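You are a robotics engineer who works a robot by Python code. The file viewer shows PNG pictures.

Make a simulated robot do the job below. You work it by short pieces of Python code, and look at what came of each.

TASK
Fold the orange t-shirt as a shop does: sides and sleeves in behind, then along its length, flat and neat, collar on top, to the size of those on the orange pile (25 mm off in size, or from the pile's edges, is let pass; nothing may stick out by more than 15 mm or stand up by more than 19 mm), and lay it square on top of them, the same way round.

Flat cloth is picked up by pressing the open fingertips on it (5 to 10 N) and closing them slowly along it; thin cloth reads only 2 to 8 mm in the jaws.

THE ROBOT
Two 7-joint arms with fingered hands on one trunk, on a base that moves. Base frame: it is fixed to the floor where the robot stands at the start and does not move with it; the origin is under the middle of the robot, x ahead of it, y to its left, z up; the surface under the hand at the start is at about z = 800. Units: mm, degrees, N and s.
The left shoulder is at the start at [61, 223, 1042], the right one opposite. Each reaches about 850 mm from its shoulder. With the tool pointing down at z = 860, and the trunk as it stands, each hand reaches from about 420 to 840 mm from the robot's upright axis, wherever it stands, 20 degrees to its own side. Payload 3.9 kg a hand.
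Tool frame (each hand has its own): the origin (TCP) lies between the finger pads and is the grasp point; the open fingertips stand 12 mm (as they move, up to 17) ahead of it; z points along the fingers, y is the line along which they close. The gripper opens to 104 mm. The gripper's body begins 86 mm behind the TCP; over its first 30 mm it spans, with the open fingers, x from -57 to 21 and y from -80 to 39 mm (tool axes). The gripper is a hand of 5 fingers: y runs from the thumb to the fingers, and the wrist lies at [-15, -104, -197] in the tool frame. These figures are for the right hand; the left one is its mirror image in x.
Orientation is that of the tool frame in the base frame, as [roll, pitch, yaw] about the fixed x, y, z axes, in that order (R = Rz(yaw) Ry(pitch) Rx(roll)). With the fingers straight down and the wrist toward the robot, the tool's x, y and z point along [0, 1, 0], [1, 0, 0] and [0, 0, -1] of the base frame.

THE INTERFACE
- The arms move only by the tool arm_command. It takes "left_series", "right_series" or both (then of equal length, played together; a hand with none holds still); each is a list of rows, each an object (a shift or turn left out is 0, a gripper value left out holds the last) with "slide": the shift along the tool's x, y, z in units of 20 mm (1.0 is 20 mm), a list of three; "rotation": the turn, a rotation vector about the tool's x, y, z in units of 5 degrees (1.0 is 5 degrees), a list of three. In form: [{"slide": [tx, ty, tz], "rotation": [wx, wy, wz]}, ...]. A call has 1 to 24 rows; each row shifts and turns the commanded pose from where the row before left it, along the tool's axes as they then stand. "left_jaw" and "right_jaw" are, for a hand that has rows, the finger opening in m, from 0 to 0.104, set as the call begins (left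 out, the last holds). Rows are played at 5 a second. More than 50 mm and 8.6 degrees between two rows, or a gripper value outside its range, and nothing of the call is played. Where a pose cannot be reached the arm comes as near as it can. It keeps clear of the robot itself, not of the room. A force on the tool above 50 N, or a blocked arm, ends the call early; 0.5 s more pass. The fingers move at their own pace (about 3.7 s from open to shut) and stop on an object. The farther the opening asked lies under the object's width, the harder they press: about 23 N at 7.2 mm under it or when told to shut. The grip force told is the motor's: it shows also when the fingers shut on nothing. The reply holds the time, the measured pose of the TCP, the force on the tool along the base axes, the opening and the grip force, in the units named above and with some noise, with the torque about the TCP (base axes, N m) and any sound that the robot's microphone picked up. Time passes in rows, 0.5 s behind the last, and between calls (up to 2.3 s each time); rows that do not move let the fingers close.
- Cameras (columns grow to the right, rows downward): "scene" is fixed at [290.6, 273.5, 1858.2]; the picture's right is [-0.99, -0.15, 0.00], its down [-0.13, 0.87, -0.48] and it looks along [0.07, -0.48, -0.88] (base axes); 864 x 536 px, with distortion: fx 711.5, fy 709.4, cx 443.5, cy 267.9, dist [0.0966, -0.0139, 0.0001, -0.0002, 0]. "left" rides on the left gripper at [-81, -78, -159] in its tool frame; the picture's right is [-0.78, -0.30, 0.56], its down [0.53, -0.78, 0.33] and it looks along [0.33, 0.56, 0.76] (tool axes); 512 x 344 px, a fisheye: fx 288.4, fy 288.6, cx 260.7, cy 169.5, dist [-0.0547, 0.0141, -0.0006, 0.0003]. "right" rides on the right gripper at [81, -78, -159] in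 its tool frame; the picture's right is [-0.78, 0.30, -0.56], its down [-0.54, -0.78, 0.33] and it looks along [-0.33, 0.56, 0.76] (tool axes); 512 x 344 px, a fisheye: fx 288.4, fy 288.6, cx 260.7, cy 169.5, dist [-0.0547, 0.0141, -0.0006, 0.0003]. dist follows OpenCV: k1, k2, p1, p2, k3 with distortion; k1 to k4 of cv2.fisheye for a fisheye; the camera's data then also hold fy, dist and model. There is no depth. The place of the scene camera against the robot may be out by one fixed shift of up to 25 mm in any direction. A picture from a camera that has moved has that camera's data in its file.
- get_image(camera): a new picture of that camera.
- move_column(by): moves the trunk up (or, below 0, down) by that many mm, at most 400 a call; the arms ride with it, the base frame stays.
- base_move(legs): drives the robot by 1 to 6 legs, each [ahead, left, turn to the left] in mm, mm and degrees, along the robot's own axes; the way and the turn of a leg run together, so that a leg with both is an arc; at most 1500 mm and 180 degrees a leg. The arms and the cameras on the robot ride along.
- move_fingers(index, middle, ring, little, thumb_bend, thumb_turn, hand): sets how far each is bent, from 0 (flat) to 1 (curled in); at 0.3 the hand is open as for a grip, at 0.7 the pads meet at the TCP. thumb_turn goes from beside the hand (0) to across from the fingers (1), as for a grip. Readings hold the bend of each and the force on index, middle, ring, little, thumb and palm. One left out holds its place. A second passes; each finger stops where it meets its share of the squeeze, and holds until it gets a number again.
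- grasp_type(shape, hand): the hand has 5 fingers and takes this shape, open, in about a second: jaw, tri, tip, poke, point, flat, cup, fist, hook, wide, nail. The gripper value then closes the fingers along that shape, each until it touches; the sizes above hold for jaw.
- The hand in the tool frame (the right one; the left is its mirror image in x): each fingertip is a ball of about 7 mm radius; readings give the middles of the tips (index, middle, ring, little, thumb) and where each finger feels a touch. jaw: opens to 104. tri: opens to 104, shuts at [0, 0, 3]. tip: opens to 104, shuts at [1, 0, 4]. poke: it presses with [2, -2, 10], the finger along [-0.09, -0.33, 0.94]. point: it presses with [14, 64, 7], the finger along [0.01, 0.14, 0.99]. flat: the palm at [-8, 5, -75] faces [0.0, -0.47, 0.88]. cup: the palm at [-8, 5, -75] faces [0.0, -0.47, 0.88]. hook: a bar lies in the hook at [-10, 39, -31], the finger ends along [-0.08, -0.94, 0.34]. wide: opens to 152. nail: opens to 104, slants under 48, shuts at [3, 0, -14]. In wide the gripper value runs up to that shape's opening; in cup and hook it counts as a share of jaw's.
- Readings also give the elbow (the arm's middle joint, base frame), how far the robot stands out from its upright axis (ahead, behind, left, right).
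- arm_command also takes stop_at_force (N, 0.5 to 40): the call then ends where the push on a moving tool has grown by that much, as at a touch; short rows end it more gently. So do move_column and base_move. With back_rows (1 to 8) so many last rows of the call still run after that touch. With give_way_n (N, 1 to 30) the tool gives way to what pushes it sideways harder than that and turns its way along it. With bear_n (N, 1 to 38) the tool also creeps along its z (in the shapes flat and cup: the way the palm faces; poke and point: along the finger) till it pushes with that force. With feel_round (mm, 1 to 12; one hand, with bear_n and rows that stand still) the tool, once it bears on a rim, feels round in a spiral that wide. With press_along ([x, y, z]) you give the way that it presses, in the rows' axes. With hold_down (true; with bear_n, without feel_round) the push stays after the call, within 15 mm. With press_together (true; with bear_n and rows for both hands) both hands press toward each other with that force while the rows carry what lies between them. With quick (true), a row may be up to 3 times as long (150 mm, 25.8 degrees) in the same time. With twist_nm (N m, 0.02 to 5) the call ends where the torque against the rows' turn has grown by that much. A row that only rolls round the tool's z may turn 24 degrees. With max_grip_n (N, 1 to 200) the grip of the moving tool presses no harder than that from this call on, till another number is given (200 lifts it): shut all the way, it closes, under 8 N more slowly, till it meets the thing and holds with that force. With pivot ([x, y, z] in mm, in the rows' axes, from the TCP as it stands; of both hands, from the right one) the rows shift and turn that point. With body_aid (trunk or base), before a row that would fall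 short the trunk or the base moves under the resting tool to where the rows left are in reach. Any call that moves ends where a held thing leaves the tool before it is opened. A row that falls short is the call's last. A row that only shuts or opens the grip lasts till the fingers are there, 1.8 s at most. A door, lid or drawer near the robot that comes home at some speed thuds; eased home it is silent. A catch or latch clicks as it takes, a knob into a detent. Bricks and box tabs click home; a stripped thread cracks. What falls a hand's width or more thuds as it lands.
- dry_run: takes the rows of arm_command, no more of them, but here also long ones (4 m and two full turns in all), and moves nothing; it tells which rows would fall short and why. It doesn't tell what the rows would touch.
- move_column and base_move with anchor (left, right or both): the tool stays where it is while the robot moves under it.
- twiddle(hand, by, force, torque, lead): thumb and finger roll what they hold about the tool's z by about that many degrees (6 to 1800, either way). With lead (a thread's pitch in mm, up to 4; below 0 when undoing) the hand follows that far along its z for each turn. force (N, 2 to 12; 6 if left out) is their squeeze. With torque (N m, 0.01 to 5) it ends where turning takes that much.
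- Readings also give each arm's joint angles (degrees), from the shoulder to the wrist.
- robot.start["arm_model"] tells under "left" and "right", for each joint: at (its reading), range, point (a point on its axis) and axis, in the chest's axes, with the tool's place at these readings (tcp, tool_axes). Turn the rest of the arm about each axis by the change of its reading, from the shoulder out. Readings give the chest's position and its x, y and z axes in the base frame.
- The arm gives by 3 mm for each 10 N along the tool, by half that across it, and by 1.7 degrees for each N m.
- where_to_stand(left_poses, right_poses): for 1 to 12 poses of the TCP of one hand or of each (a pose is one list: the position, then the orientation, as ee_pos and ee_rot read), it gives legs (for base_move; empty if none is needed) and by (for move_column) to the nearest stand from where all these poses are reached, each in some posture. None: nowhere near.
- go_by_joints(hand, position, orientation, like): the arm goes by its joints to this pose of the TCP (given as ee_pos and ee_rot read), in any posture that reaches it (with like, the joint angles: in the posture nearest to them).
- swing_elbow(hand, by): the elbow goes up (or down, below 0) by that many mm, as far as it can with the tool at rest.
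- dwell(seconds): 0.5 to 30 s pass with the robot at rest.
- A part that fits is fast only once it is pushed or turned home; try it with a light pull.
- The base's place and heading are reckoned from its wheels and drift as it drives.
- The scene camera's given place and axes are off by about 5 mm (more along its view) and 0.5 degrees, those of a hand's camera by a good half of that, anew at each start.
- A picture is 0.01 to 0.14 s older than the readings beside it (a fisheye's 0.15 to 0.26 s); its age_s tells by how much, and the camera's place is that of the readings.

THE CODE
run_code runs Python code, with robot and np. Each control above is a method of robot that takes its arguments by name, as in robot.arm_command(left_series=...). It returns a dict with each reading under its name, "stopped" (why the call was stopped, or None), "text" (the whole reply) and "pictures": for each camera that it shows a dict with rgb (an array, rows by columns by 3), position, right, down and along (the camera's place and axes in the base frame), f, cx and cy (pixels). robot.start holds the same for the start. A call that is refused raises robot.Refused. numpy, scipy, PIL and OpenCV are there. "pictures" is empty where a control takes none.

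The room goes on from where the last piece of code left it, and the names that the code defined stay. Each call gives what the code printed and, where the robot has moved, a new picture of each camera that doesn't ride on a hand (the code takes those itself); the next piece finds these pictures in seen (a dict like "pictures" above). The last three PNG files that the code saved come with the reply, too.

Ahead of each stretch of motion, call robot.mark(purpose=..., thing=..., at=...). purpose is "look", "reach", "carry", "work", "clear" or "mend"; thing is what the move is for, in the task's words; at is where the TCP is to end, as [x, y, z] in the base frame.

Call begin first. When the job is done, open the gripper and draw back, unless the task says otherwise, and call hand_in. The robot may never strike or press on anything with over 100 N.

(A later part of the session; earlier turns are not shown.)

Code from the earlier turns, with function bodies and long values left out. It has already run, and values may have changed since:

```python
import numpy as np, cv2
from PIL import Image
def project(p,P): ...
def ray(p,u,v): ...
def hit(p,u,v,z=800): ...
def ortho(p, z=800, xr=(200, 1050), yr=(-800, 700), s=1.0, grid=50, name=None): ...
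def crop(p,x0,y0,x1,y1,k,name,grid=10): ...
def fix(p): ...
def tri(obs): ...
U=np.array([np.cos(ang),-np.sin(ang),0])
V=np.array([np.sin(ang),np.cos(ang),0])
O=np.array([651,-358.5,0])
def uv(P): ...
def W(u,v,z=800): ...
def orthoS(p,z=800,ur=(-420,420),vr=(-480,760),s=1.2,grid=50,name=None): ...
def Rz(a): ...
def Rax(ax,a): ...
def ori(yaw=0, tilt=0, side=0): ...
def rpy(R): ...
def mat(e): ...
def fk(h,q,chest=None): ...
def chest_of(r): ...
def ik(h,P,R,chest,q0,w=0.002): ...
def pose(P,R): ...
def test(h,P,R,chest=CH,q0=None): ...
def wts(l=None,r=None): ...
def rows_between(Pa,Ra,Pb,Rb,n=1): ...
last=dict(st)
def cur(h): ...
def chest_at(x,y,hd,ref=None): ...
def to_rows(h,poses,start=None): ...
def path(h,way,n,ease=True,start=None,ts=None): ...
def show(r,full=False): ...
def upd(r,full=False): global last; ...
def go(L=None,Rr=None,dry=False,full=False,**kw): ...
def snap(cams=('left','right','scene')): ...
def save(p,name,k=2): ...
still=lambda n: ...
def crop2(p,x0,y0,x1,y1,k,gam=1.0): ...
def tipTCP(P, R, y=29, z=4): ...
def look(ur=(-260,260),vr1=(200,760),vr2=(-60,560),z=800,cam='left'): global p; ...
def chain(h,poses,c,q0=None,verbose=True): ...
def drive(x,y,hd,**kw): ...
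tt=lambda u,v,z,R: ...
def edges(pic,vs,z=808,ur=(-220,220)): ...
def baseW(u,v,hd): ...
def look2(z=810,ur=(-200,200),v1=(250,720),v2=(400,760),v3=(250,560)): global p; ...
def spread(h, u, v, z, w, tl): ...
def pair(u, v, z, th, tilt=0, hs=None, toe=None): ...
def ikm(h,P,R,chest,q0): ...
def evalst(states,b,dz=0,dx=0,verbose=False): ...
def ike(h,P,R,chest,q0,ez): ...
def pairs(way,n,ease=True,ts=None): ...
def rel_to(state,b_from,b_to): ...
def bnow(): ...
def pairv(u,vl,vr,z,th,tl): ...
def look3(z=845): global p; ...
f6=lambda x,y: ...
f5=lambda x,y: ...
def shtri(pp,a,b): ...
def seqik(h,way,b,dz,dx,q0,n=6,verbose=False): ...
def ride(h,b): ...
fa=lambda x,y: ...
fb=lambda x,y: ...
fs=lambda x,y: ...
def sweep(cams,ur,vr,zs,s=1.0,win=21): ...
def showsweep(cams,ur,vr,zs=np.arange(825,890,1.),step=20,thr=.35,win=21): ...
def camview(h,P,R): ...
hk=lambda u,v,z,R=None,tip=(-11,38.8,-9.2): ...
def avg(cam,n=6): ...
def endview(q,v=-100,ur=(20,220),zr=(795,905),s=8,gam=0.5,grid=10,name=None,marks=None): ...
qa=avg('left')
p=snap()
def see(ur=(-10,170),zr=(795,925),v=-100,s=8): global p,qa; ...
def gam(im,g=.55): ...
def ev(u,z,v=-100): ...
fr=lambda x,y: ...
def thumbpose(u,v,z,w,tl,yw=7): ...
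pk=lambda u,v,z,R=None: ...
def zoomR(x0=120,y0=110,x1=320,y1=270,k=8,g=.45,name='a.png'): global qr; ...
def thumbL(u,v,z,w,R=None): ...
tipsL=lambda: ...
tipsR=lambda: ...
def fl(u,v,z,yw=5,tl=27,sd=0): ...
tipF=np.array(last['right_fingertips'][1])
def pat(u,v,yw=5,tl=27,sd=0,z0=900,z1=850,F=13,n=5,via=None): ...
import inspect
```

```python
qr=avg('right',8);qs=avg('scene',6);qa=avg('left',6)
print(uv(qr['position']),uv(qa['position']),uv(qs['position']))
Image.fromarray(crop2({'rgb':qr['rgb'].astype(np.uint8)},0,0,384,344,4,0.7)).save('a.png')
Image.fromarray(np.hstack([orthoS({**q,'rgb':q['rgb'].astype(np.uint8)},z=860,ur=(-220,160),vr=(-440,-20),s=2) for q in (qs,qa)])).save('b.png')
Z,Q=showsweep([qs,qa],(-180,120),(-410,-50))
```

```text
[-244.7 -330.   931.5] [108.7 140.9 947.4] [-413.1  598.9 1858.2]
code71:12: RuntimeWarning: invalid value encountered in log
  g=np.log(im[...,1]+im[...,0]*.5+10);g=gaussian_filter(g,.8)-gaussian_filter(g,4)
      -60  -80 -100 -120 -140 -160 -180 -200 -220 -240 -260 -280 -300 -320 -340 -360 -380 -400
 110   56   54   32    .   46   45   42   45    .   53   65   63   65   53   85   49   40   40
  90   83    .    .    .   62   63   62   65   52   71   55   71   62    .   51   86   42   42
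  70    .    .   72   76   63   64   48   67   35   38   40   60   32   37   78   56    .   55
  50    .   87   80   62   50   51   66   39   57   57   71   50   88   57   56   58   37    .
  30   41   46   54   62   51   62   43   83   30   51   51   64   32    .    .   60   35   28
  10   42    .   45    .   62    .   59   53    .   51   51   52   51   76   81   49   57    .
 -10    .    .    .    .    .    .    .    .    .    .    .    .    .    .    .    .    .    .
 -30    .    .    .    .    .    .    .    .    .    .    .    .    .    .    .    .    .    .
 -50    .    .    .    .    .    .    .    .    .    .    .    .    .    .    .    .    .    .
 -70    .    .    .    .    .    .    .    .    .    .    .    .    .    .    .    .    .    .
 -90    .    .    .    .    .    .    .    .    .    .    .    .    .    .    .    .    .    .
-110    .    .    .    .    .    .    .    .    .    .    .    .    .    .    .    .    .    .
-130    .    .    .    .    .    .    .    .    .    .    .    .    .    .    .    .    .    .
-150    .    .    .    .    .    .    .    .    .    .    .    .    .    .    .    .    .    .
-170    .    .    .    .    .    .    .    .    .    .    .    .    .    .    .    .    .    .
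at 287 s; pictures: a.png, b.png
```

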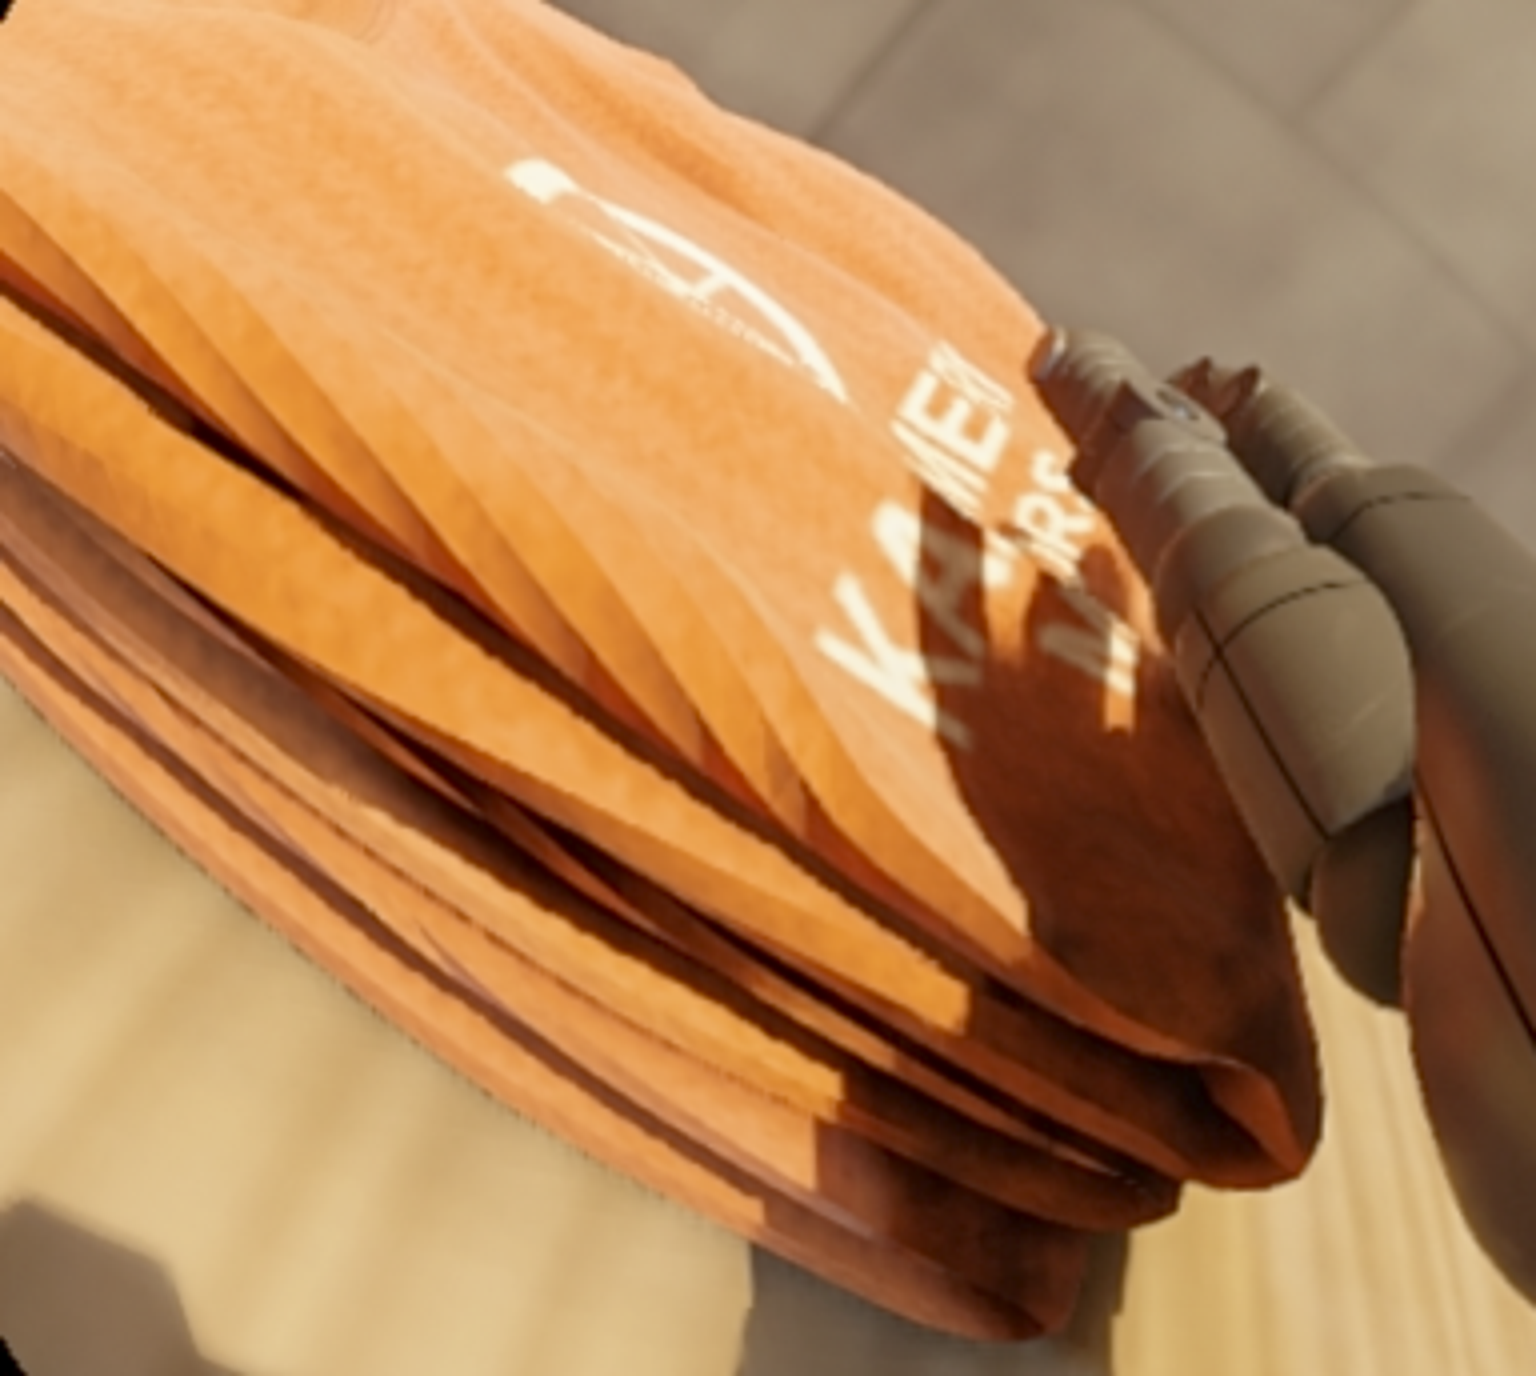

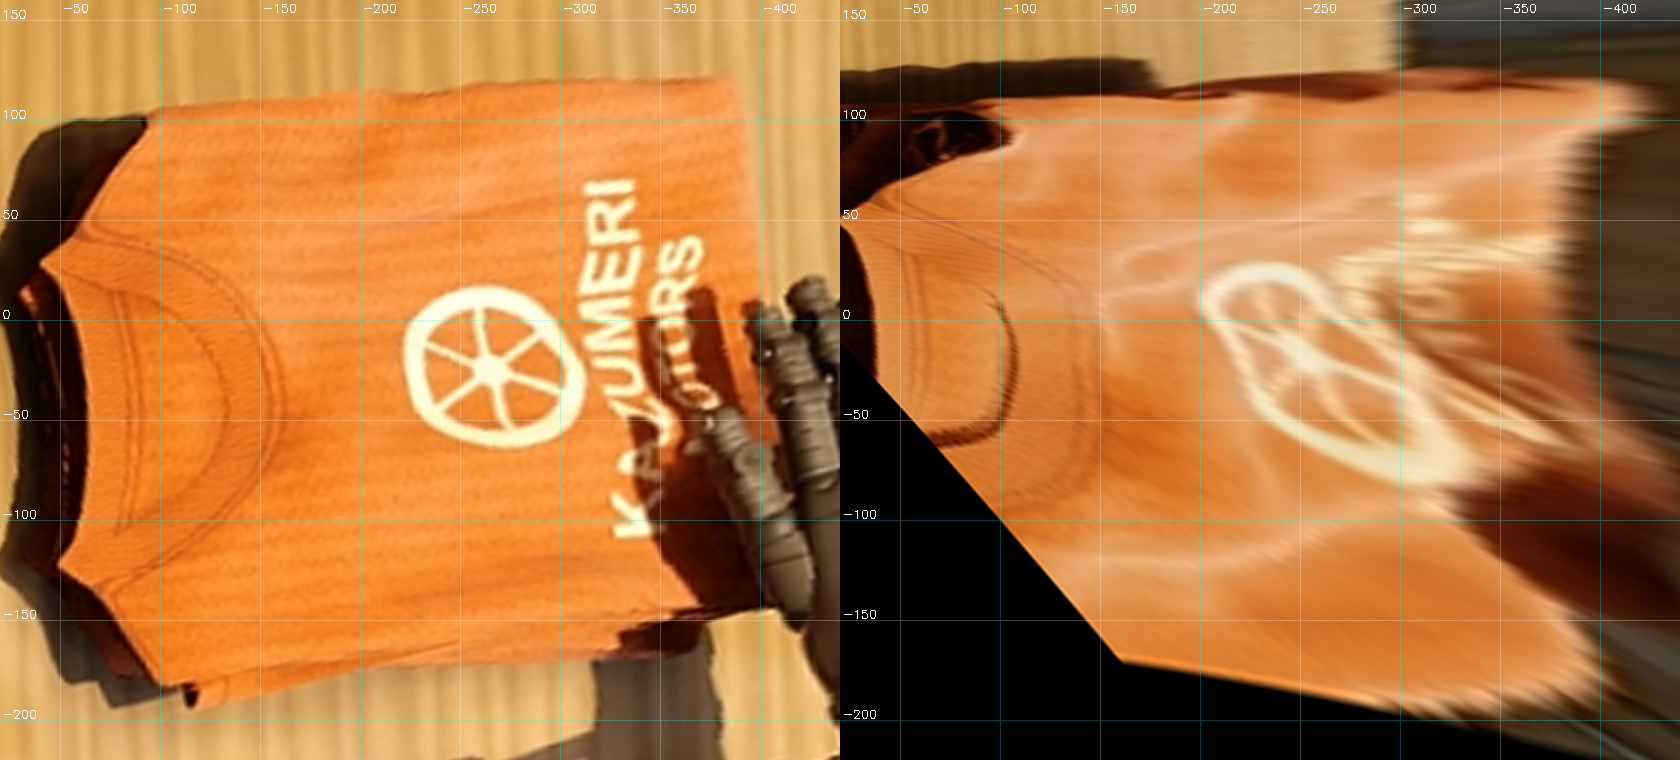

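```python
def u8(q): return {**q,'rgb':np.clip(q['rgb'],0,255).astype(np.uint8)}
Z,Q=showsweep([u8(qs),u8(qr)],(-190,20),(-400,-100),step=15,thr=.3)
Z,Q=showsweep([u8(qs),u8(qa)],(-190,120),(-400,-50),step=20,thr=.3)
# side view from right camera on plane u=-130
def sideview(q,u=-130,vr=(-440,-60),zr=(795,910),s=4.5,gam=.7,name=None):
    Wd=int((vr[1]-vr[0])*s);H=int((zr[1]-zr[0])*s)
    cc,rr=np.meshgrid(np.arange(Wd),np.arange(H));vv=(vr[1]-cc/s).ravel();zz=(zr[1]-rr/s).ravel()
    P=O+u*U+vv[:,None]*V+zz[:,None]*np.array([0,0,1.])
    m=project(fix(q),P).astype(np.float32)
    im=cv2.remap(np.asarray(q['rgb'],np.float32),m[:,0].reshape(H,Wd),m[:,1].reshape(H,Wd),cv2.INTER_CUBIC)
    im=np.ascontiguousarray((np.clip(im/255,0,1)**gam*255).astype(np.uint8))
    for v in range(int(np.ceil(vr[0]/10)*10),vr[1],10):
        for z in range(int(np.ceil(zr[0]/10)*10),zr[1],10):
            cv2.circle(im,(int((vr[1]-v)*s),int((zr[1]-z)*s)),1,(0,255,255),-1)
        if v%20==0: cv2.putText(im,str(v),(int((vr[1]-v)*s)-18,14),0,.45,(255,255,255),1)
    for z in range(int(np.ceil(zr[0]/10)*10),zr[1],10): cv2.putText(im,str(z),(2,int((zr[1]-z)*s)+5),0,.5,(255,255,255),1)
    if name: Image.fromarray(im).save(name)
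    return im
sideview(qr,u=-150,name='a.png',gam=1.3)
```

```text
-110 -125 -140 -155 -170 -185 -200 -215 -230 -245 -260 -275 -290 -305 -320 -335 -350 -365 -380 -395
  10    .    .    .   47   47   47    .   37   50   50   50   50   50   49   47   47   47   47   49   53
  -5   40    .    .   31   26   46   55   84   84   74   80   51   50   52   53   85   76   51   57   54
 -20    .   25    .    .   56    .   55   87   57    .   52   71   35   53   57   87   80   56   61   73
 -35    .   31   42    .    .   60   86   59   58   56   55    .   66   25    .   89   83   76    .   69
 -50    .    .   26    .    .   60    .   86   59   62   79   82   65   36    .   62   53   48    .   72
 -65    .   33    .    .    .   25   68   68   79   79   83   73   66   37    .   56   54   35    .   81
 -80    .    .    .    .    .   32   69   42   39   39   32   89   60    .    .    .   72   79   79   87
 -95    .    .    .    .   33   32   40   74   73   47   41   56   55   54   82   54   53   79    .   87
-110    .    .    .    .    .   40   60   49   78   56   55   87   52   25    .   25   30    .    .   82
-125    .    .    .    .    .    .   31   58   83   34   52   68   69   70   32   31   31   63   71    .
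-140    .    .    .    .    .    .    .    .   64   34   68   43   79   70   54   79   78   65    .   46
-155    .    .    .    .    .    .    .    .   43   84   32   87   57   56   54   64   35    .   64   46
-170    .    .    .    .    .    .    .    .    .    .    .   47   46   77    .   69   70    .    .    .
-185    .    .    .    .    .    .    .    .    .    .    .    .   29   29   32   31    .   31    .    .
      -60  -80 -100 -120 -140 -160 -180 -200 -220 -240 -260 -280 -300 -320 -340 -360 -380
 110   56   54   32    .   46   45   42   45   55   53   65   63   66   53   85   49   40
  90   83    .   89   62   62   63   62   65   66   71   55   71   62   42   51   86   42
  70    .    .   72   76   63   64   48   67   35   38   71   60   32   37   78   56    .
  50   26   87   80   62   50   51   66   65   57   57   71   50   88   57   56   58   37
  30   41   46   55   62   51   62   43   83   30   51   51   64   32   76   39   60   35
  10   42   43   45    .   62   61   59   53   52   51   51   52   51   76   81   49   53
 -10    .   41   44   49   49   58   55   55   89   56   52   81   52   38   59   49   52
 -30    .   41   43   48   48    .   56   59   59   58   57   58   59   72   28   52   33
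 -50    .   41   43   47   47    .   64    .   81   60   60   63   46    .   62   63    .
 -70    .    .   80   62   48   62   68   54   89   74   67    .   31    .    .    .    .
 -90    .    .    .    .   59   74   70   65    .   67    .    .   61    .    .   82   55
-110    .    .    .    .   65   61   53   48   62   57    .    .   61   26   56   59    .
-130    .    .    .   74    .   57   53   49   59   65   35    .   79   46    .   60   42
-150    .    .    .    .    .    .    .   45   46   48   49   49   43    .   26   42   29
-170    .    .    .    .    .    .   62   65   28   37   32   39   38    .   56   51   35
at 287 s; pictures: a.png
```

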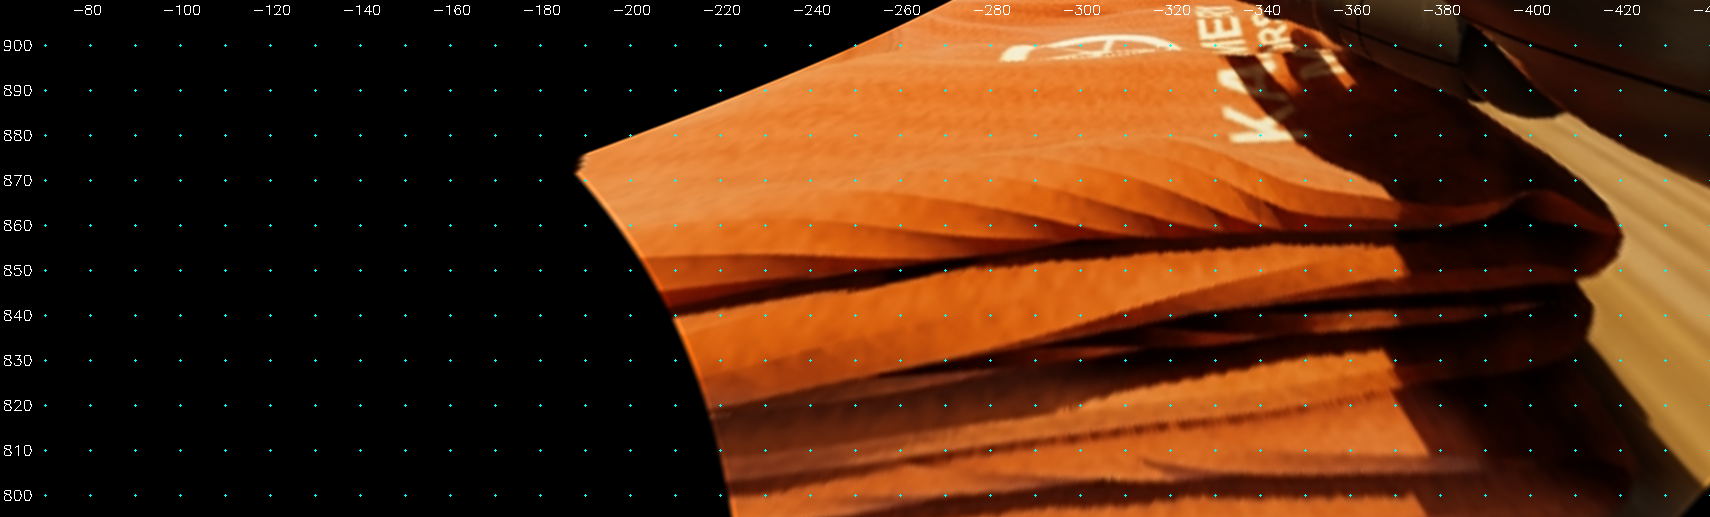

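```python
print(tipF, last['right_fingertips'], last['chest position'] if 'chest position' in last else [k for k in last])
q0=last['right_joint angles']
for b in [(-700,10,-15),(-745,10,-15),(-745,40,-15),(-780,10,-15),(-745,-20,-15)]:
  for tl in(-35,-50):
    way=[ride('right',b),fl(-245,-220,900,3,-5),fl(-215,-135,826,2,tl),fl(-160,-135,826,0,tl),fl(-215,-135,880,2,tl),fl(-120,-160,920,5,10),fl(-30,-160,900,5,28),fl(-30,-160,853,5,28),fl(-30,-280,900,5,28),fl(-30,-280,853,5,28)]
    print(b,tl,seqik('right',way,b,0,0,q0))
b=(-745,10,-15);tl=-40
way=[ride('right',b),fl(-245,-220,900,3,-5),fl(-215,-135,826,2,tl),fl(-160,-135,826,0,tl),fl(-215,-135,880,2,tl),fl(-120,-160,920,5,10),fl(-30,-160,900,5,28),fl(-30,-160,853,5,28),fl(-30,-280,900,5,28),fl(-30,-280,853,5,28)]
seqik('right',way,b,0,0,q0,verbose=True)
```

```text
[ -9.7 106.4 -19.5] [[12.1, 96.0, -25.2], [-11.7, 106.2, -18.9], [-32.5, 98.0, -24.4], [-54.6, 75.0, -35.9], [37.0, 57.9, -46.9]] [187.1, -374.0, 1102.4]
(-700, 10, -15) -35 6
(-700, 10, -15) -50 6
(-745, 10, -15) -35 10
(-745, 10, -15) -50 10
(-745, 40, -15) -35 10
(-745, 40, -15) -50 10
(-780, 10, -15) -35 11
(-780, 10, -15) -50 -10
(-745, -20, -15) -35 9
(-745, -20, -15) -50 9
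right [-353.1 -215.9  889.8] [ 116.   44. -114.  125.   65.  -60.   71.] 0.0 19 [-595. -482. 1176.]
right [-309.3 -128.6  879.5] [ 103.   14. -101.   80.  100.  -85.   47.] 0.0 30 [-472. -357. 1134.]
right [-254.  -125.3  879.5] [ 101.    6. -100.   61.  101.  -86.   39.] 0.0 29 [-454. -314. 1125.]
right [-309.3 -128.6  933.5] [108.  14. -98.  79. 104. -90.  47.] 0.0 25 [-476. -356. 1161.]
right [-221.9 -159.2  882.3] [ 102.   30. -105.  106.   46.  -56.   75.] 0.0 38 [-522. -431. 1125.]
right [-115.3 -157.7  832.8] [  87.   23. -102.   86.   12.  -43.   87.] 0.0 45 [-499. -398. 1046.]
right [-115.3 -157.7  785.8] [  81.   21. -102.   81.    5.  -41.   91.] 0.0 44 [-501. -388. 1014.]
right [-115.3 -277.7  832.8] [  90.   35. -106.   83.   13.  -27.   85.] 0.0 41 [-544. -452. 1062.]
right [-115.3 -277.7  785.8] [  82.   34. -102.   79.    4.  -26.   89.] 0.0 45 [-544. -444. 1026.]
at 287 s; pictures: none, as the robot has not moved
```

```python
print(uv([0,0,0]),{k:v for k,v in last.items() if 'stand' in k or 'out' in k})
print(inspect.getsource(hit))
for px in [(690,50),(755,90),(745,108),(860,160),(712,45),(810,5),(735,340),(690,455),(500,480)]:
    print(px,uv(hit(p['scene'],px,0)) if True else '')
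save(orthoS(p['scene'],z=0,ur=(-1500,-100),vr=(-1200,700),s=.6,grid=100) if False else {'rgb':orthoS(p['scene'],z=0,ur=(-1500,-100),vr=(-1200,700),s=.35,grid=100)},'a.png')
```

```text
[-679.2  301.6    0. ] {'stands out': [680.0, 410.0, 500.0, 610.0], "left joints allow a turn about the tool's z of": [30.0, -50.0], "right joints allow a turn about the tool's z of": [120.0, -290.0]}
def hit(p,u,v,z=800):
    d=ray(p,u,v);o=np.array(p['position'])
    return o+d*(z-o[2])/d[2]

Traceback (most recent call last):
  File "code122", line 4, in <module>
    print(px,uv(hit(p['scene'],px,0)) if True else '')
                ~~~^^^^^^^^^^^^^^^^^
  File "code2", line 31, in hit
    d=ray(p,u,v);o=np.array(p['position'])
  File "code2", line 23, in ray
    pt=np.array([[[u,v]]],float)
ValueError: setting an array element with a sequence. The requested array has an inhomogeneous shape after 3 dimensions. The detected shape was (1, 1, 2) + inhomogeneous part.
at 287 s; pictures: none, as the robot has not moved
```

```python
for px in [(690,50),(755,90),(745,108),(860,160),(712,45),(810,5),(735,340),(690,455),(500,480)]:
    print(px,uv(hit(p['scene'],px[0],px[1],0)))
Image.fromarray(orthoS(p['scene'],z=0,ur=(-1600,-100),vr=(-1700,700),s=.55,grid=100)).save('a.png')
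```

```text
(690, 50) [ -817.  -1439.4     0. ]
(755, 90) [-1040.6 -1299.6     0. ]
(745, 108) [-1012.6 -1213.4     0. ]
(860, 160) [-1362.4 -1070.7    -0. ]
(712, 45) [ -888.7 -1478.7     0. ]
(810, 5) [-1208.2 -1743.      0. ]
(735, 340) [-1019.4  -355.6    -0. ]
(690, 455) [-919.8   -3.7    0. ]
(500, 480) [-460.   174.5    0. ]
at 287 s; pictures: a.png
```

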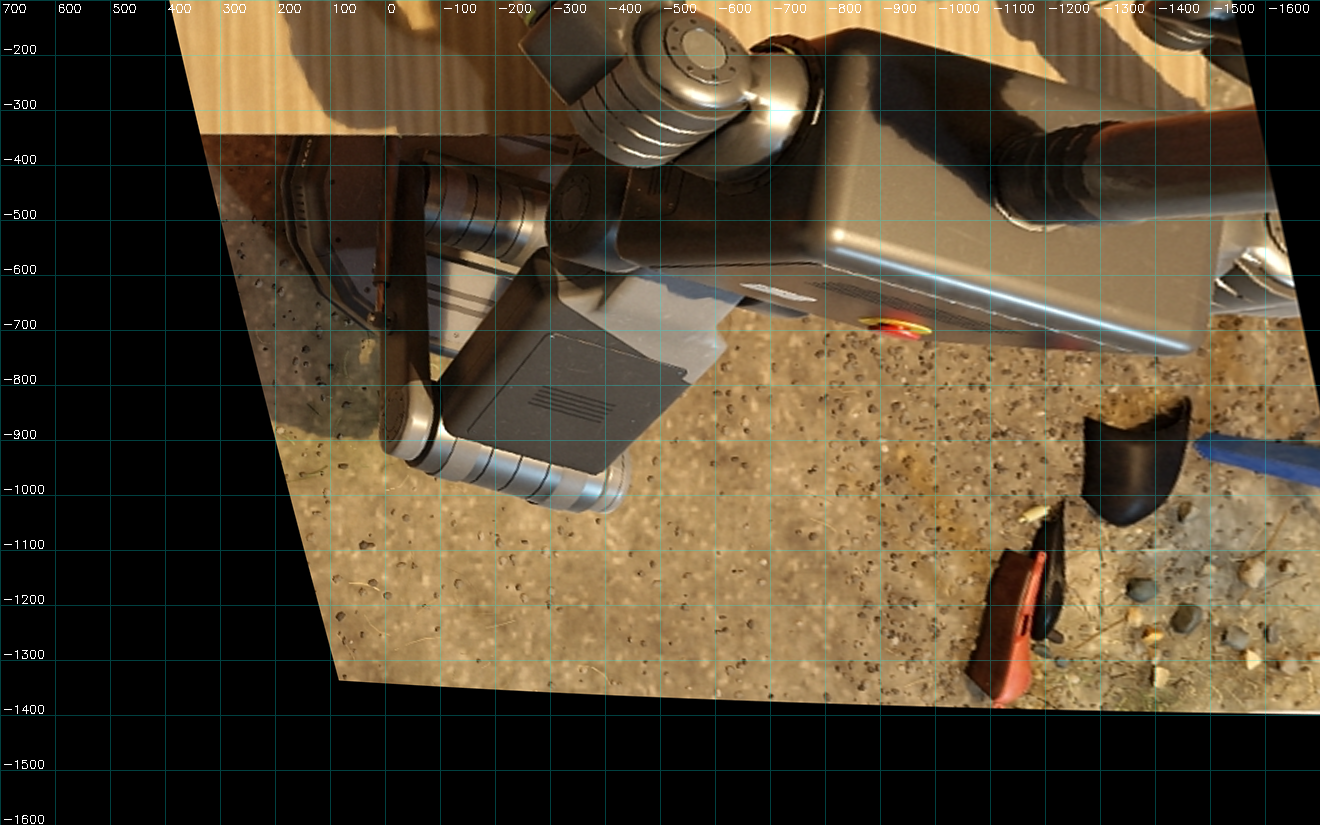

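```python
robot.mark(purpose='reach',thing='near edge of the orange t-shirt and pile',at=[float(x) for x in fl(-215,-135,826,2,-40)[0]])
drive(*baseW(-745,10,-15))
print(bnow(),tipsR())
qa=avg('left');qr=avg('right');qs=avg('scene');print(uv(qa['position']),uv(qr['position']))
endview(qa,v=-110,name='a.png',zr=(795,905),ur=(-240,-80),s=9)
Image.fromarray(np.hstack([crop2(u8(qa),0,0,512,344,2,0.7),crop2(u8(qr),0,0,512,344,2,0.7)])).save('b.png')
```

```text
t 289.4 stopped None base [-79.2, -284.0, -20.2]
left uvz [-76.4  53.7 868. ] rot [142.2, -0.1, -2.8] F [-0.6, 0.0, 0.9] w 28.9 grip 0.1 ff [0.1, 0.0, 0.0, 0.1, 0.1, 0.1] q [69.4, 41.2, -61.0, 51.9, 143.3, -66.0, -88.0]
right uvz [-358.7 -320.2  830.8] rot [150.8, -0.1, 93.5] F [0.0, 0.3, -0.7] w 96.1 grip 0.1 ff [0.0, 0.0, 0.0, 0.0, 0.0, 0.0] q [79.2, 78.4, -105.2, 131.4, -13.2, -32.0, 91.8]
(np.float64(-733.9), np.float64(11.9), -15.299999999999999) [array([-289.7, -297.9,  899.7]), array([-274.3, -319.7,  899.1]), array([-281. , -341.7,  899.9]), array([-303.2, -367.3,  898.6]), array([-339.4, -277.2,  898.7])]
[-162.9  210.1  947. ] [-515.  -261.7  931.1]
at 289 s; pictures: scene, a.png
```

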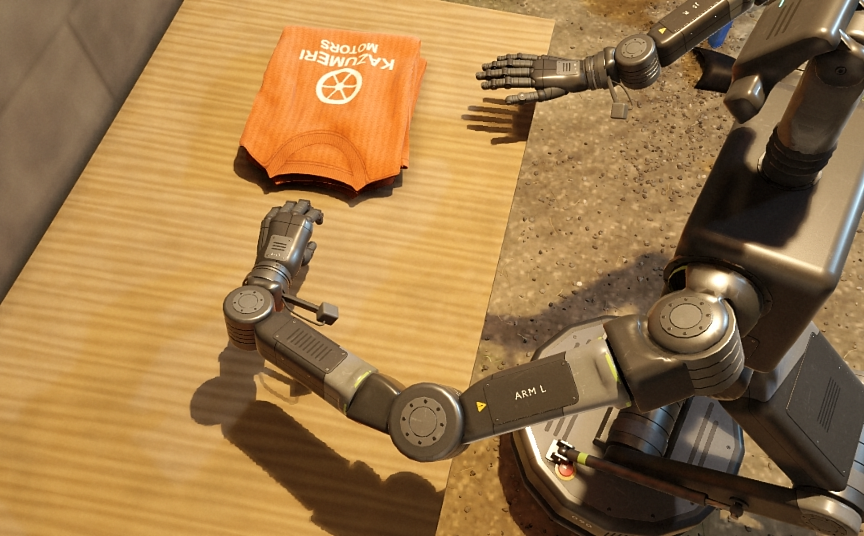

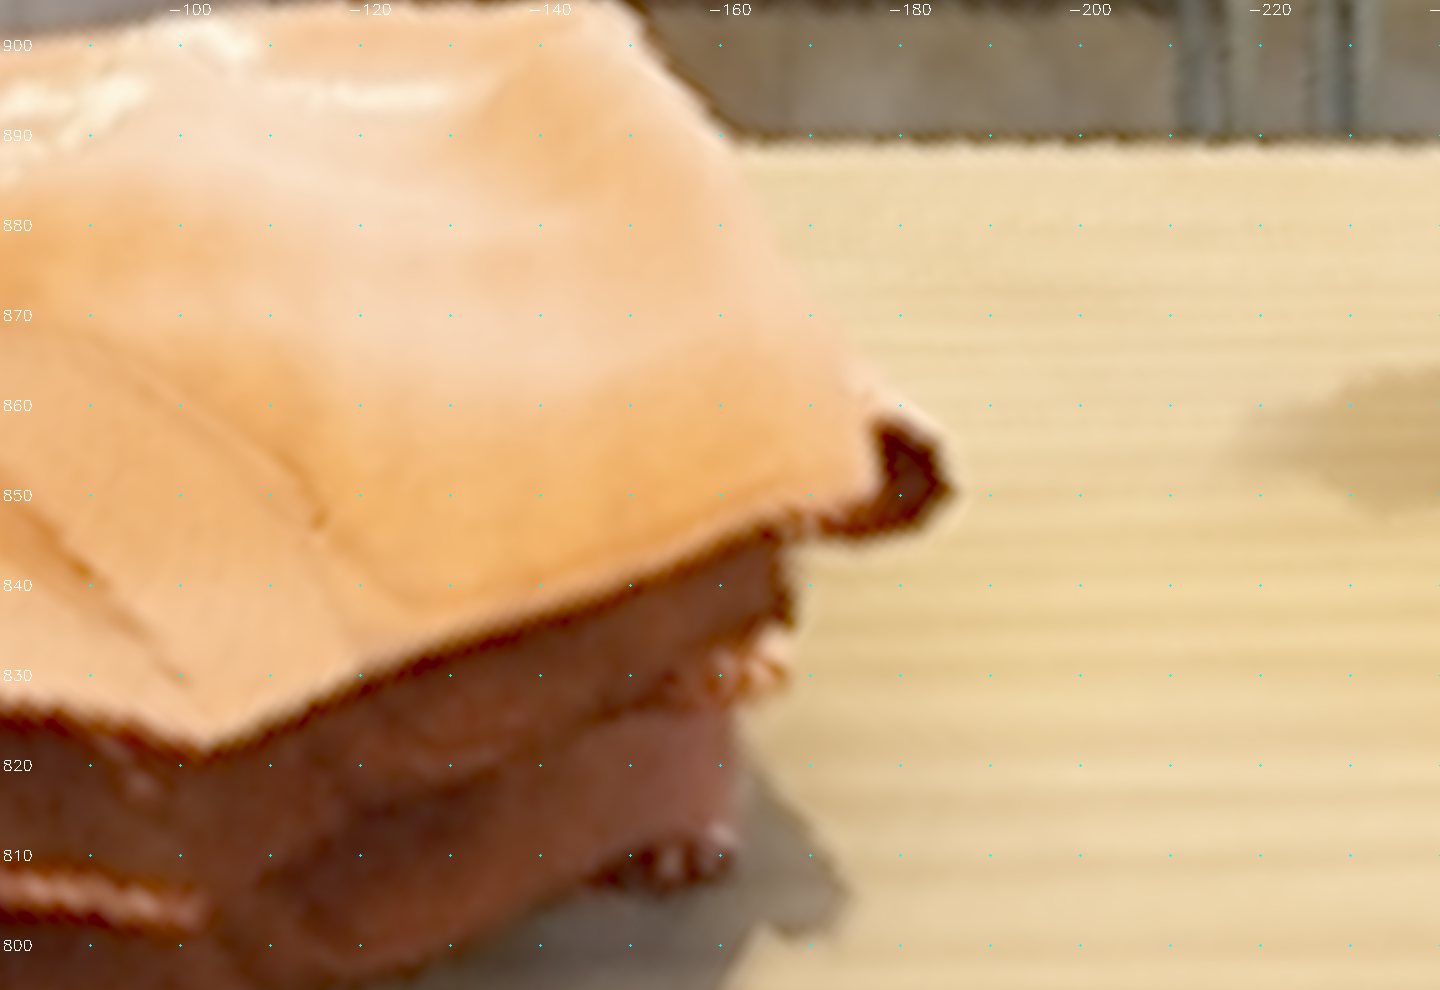

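```python
im=np.hstack([orthoS(u8(q),z=850,ur=(-220,160),vr=(-440,-20),s=2) for q in (qs,qa)])
Image.fromarray(im).save('a.png')
# fingertips projected in scene
a=u8(qs)['rgb'].copy();k=5;x0,y0=230,40
a=cv2.resize(a[y0:260,x0:580],None,fx=k,fy=k,interpolation=cv2.INTER_CUBIC)
for h in('left','right'):
    P,R=cur(h)
    for t in last[h+'_fingertips']:
        q=project(fix(qs),np.array([P+R@np.array(t)]))[0]
        cv2.circle(a,(int((q[0]+.5-x0)*k),int((q[1]+.5-y0)*k)),4,(0,255,255),-1)
Image.fromarray(a).save('b.png')
Image.fromarray(crop2(u8(qa),0,0,512,344,3,0.7)).save('c.png')
```

```text
at 289 s; pictures: a.png, b.png, c.png
```

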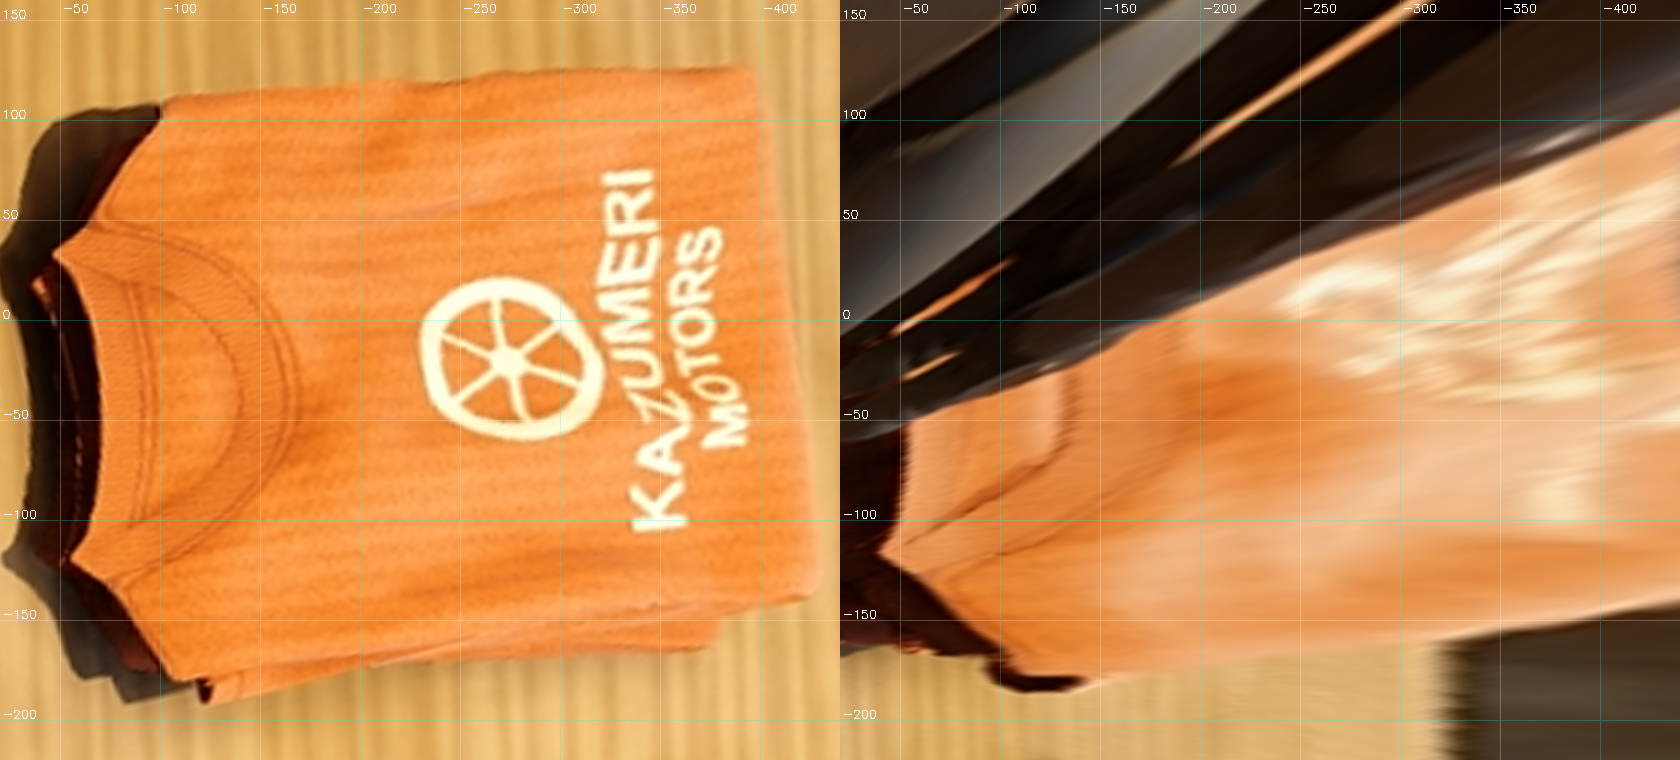

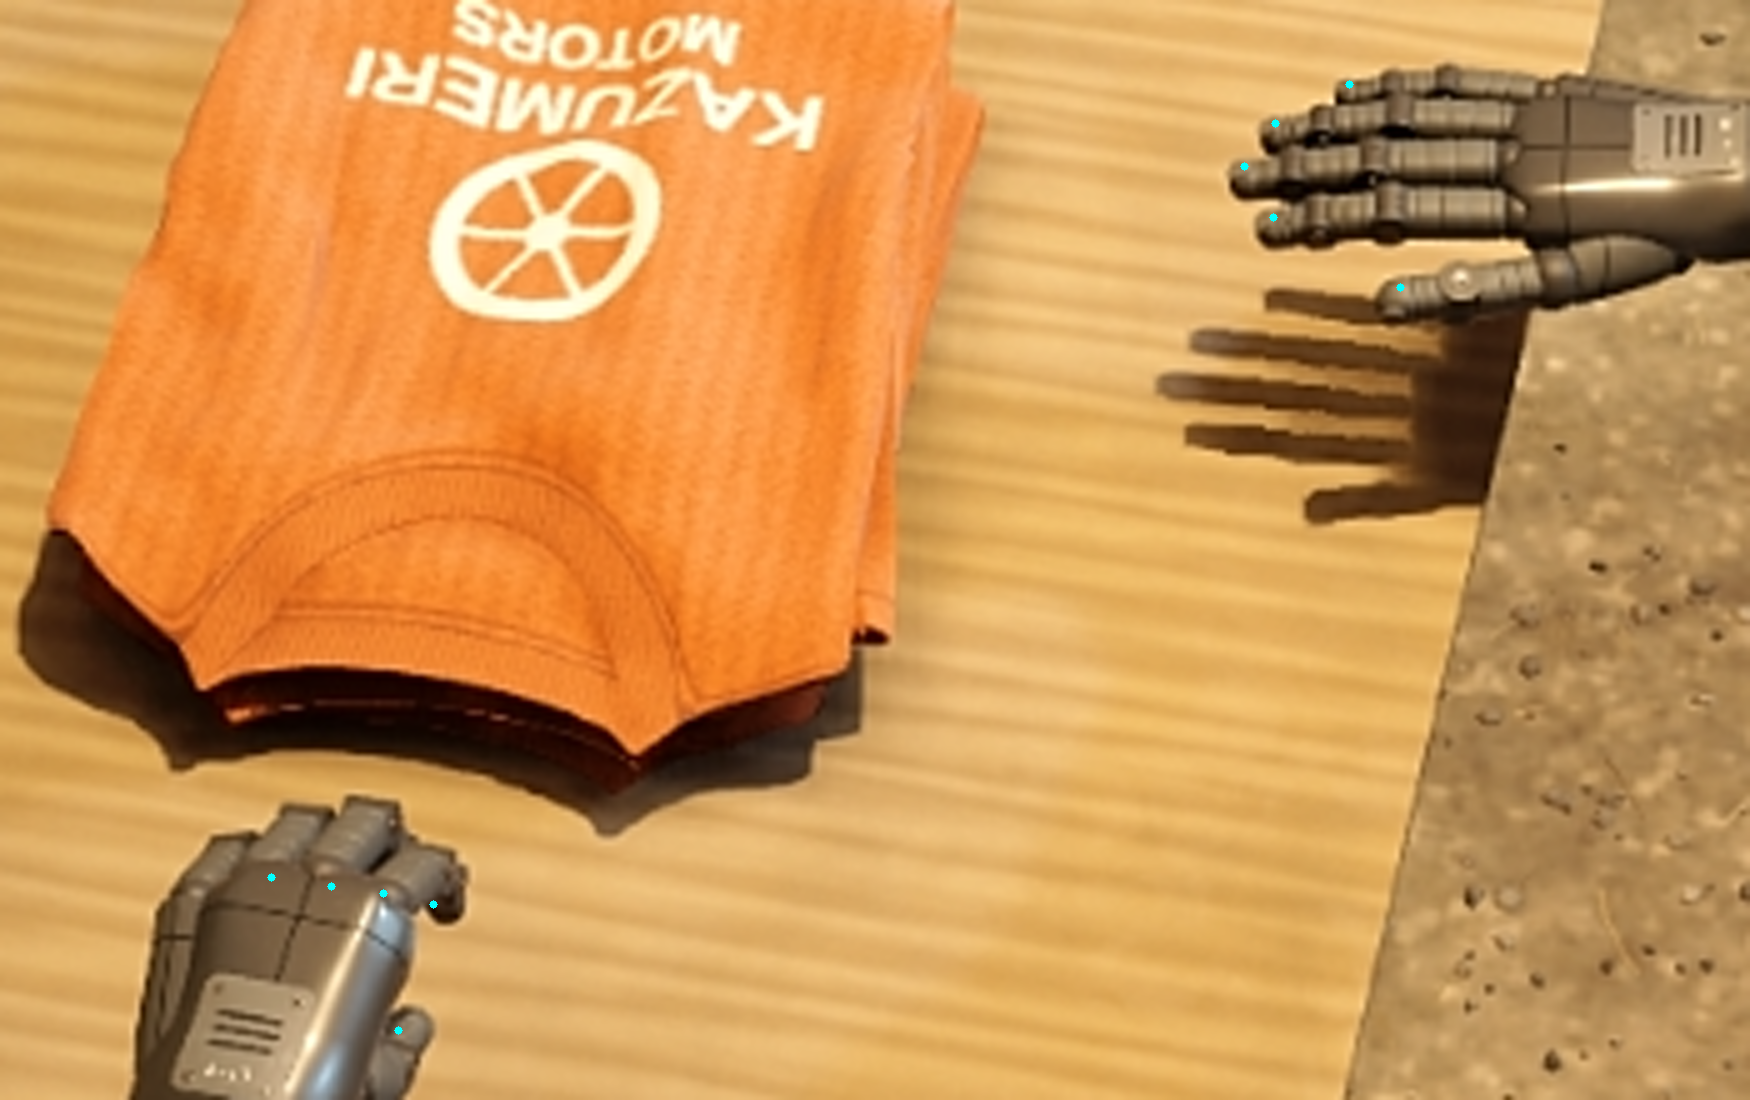

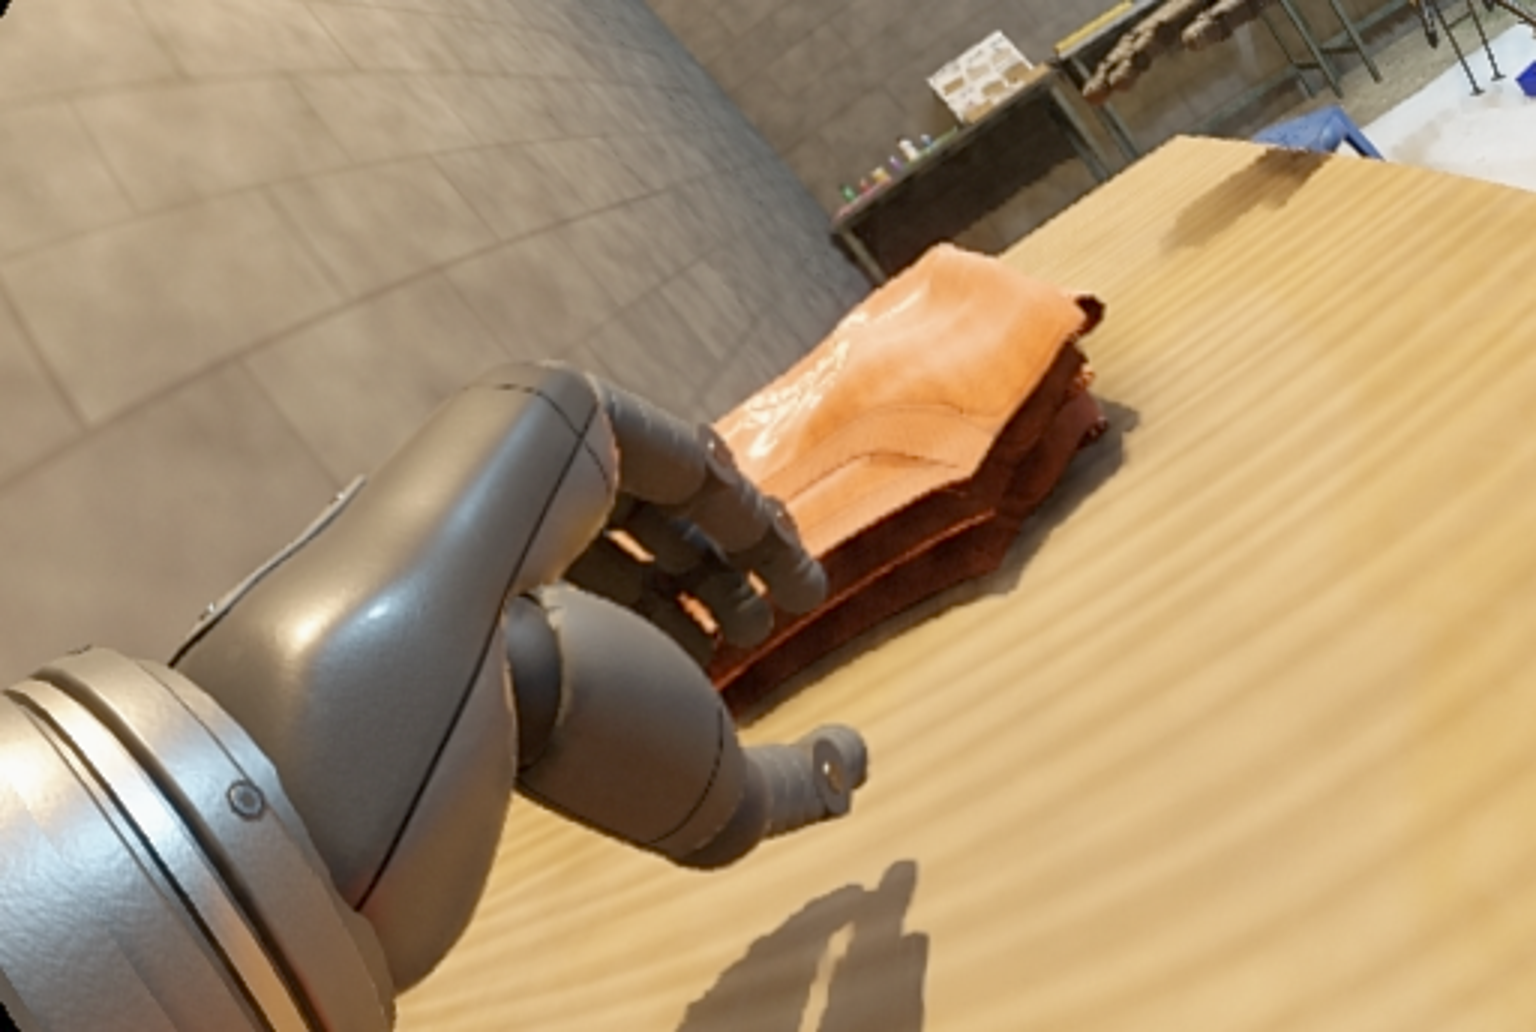

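```python
way=[fl(-250,-230,893,4,-8),fl(-218,-155,850,3,-38),fl(-200,-143,826,3,-42)]
pp=path('right',way,13)
go(Rr=pp,dry=True)
P,R=way[-1];print([uv(P+R@np.array(t)) for t in last['right_fingertips']])
print(min(min((P+R@np.array(t))[2] for t in last['right_fingertips']) for P,R in pp))
```

```text
every row is in reach
right fingertips at the last pose, as now bent (base frame): [[436.0, -462.0, 837.0], [439.0, -485.0, 826.0], [435.0, -507.0, 835.0], [425.0, -528.0, 859.0], [422.0, -433.0, 880.0]]
[array([-205.1, -121.4,  837.2]), array([-200.4, -145. ,  825.7]), array([-201.8, -165.9,  835.3]), array([-210. , -188.5,  859.2]), array([-222.3,  -94.6,  880.5])]
825.6879392259854
at 289 s; pictures: scene
```

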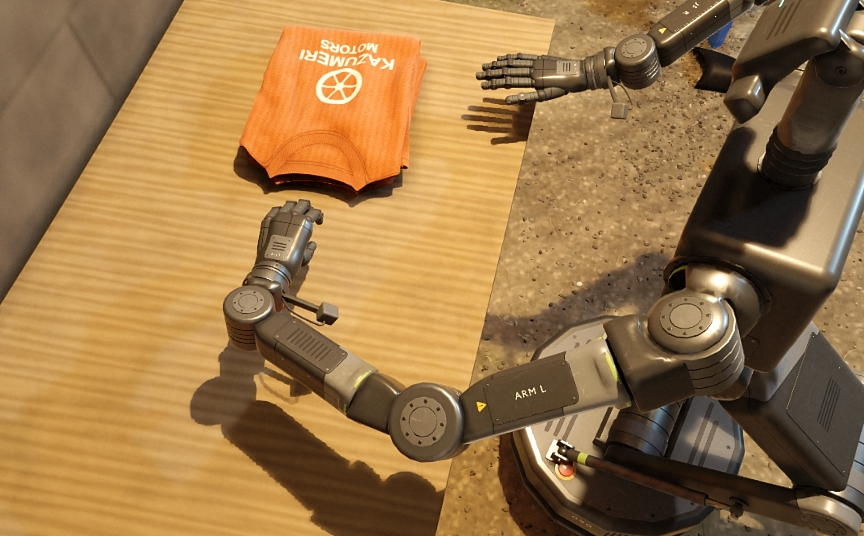

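```python
robot.mark(purpose='mend',thing='near edge of the orange t-shirt and pile (square it)',at=[float(x) for x in fl(-155,-143,826,0,-42)[0]])
way=[fl(-250,-230,893,4,-8),fl(-220,-155,850,1,-38),fl(-202,-143,826,0,-42)]
go(Rr=path('right',way,13))
def seeN(ur=(-240,-80),zr=(795,905),v=-120):
    global qa,qr,qs
    qa=avg('left');qr=avg('right');qs=avg('scene')
    endview(qa,v=v,name='a.png',zr=zr,ur=ur,s=8,gam=.6)
    Image.fromarray(np.hstack([crop2(u8(qr),0,0,512,344,2,0.6),cv2.resize(crop2(u8(qs),230,10,460,220,3,0.7),(753,688))])).save('b.png')
    print(tipsR())
seeN()
```

```text
t 292.6 stopped None base [-79.2, -284.0, -20.2]
left uvz [-76.3  55.  868.3] rot [142.1, -0.1, -2.8] F [-0.1, -0.2, 0.4] w 28.9 grip 0.0 ff [0.0, 0.0, 0.1, 0.1, 0.0, 0.0] q [69.2, 41.5, -61.0, 52.4, 143.3, -65.7, -87.9]
right uvz [-294.5 -131.9  882.7] rot [-137.8, 0.2, 85.3] F [0.1, -0.6, -0.3] w 96.1 grip 0.0 ff [0.0, 0.0, 0.0, 0.0, 0.1, 0.1] q [103.8, 13.9, -101.4, 77.8, 102.9, -85.9, 46.7]
[array([-206.5, -119.7,  836.8]), array([-203.1, -143.5,  825.4]), array([-205.4, -164.3,  835.1]), array([-214.6, -186.3,  859.1]), array([-222.3,  -91.9,  880.2])]
at 293 s; pictures: scene, a.png, b.png
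```

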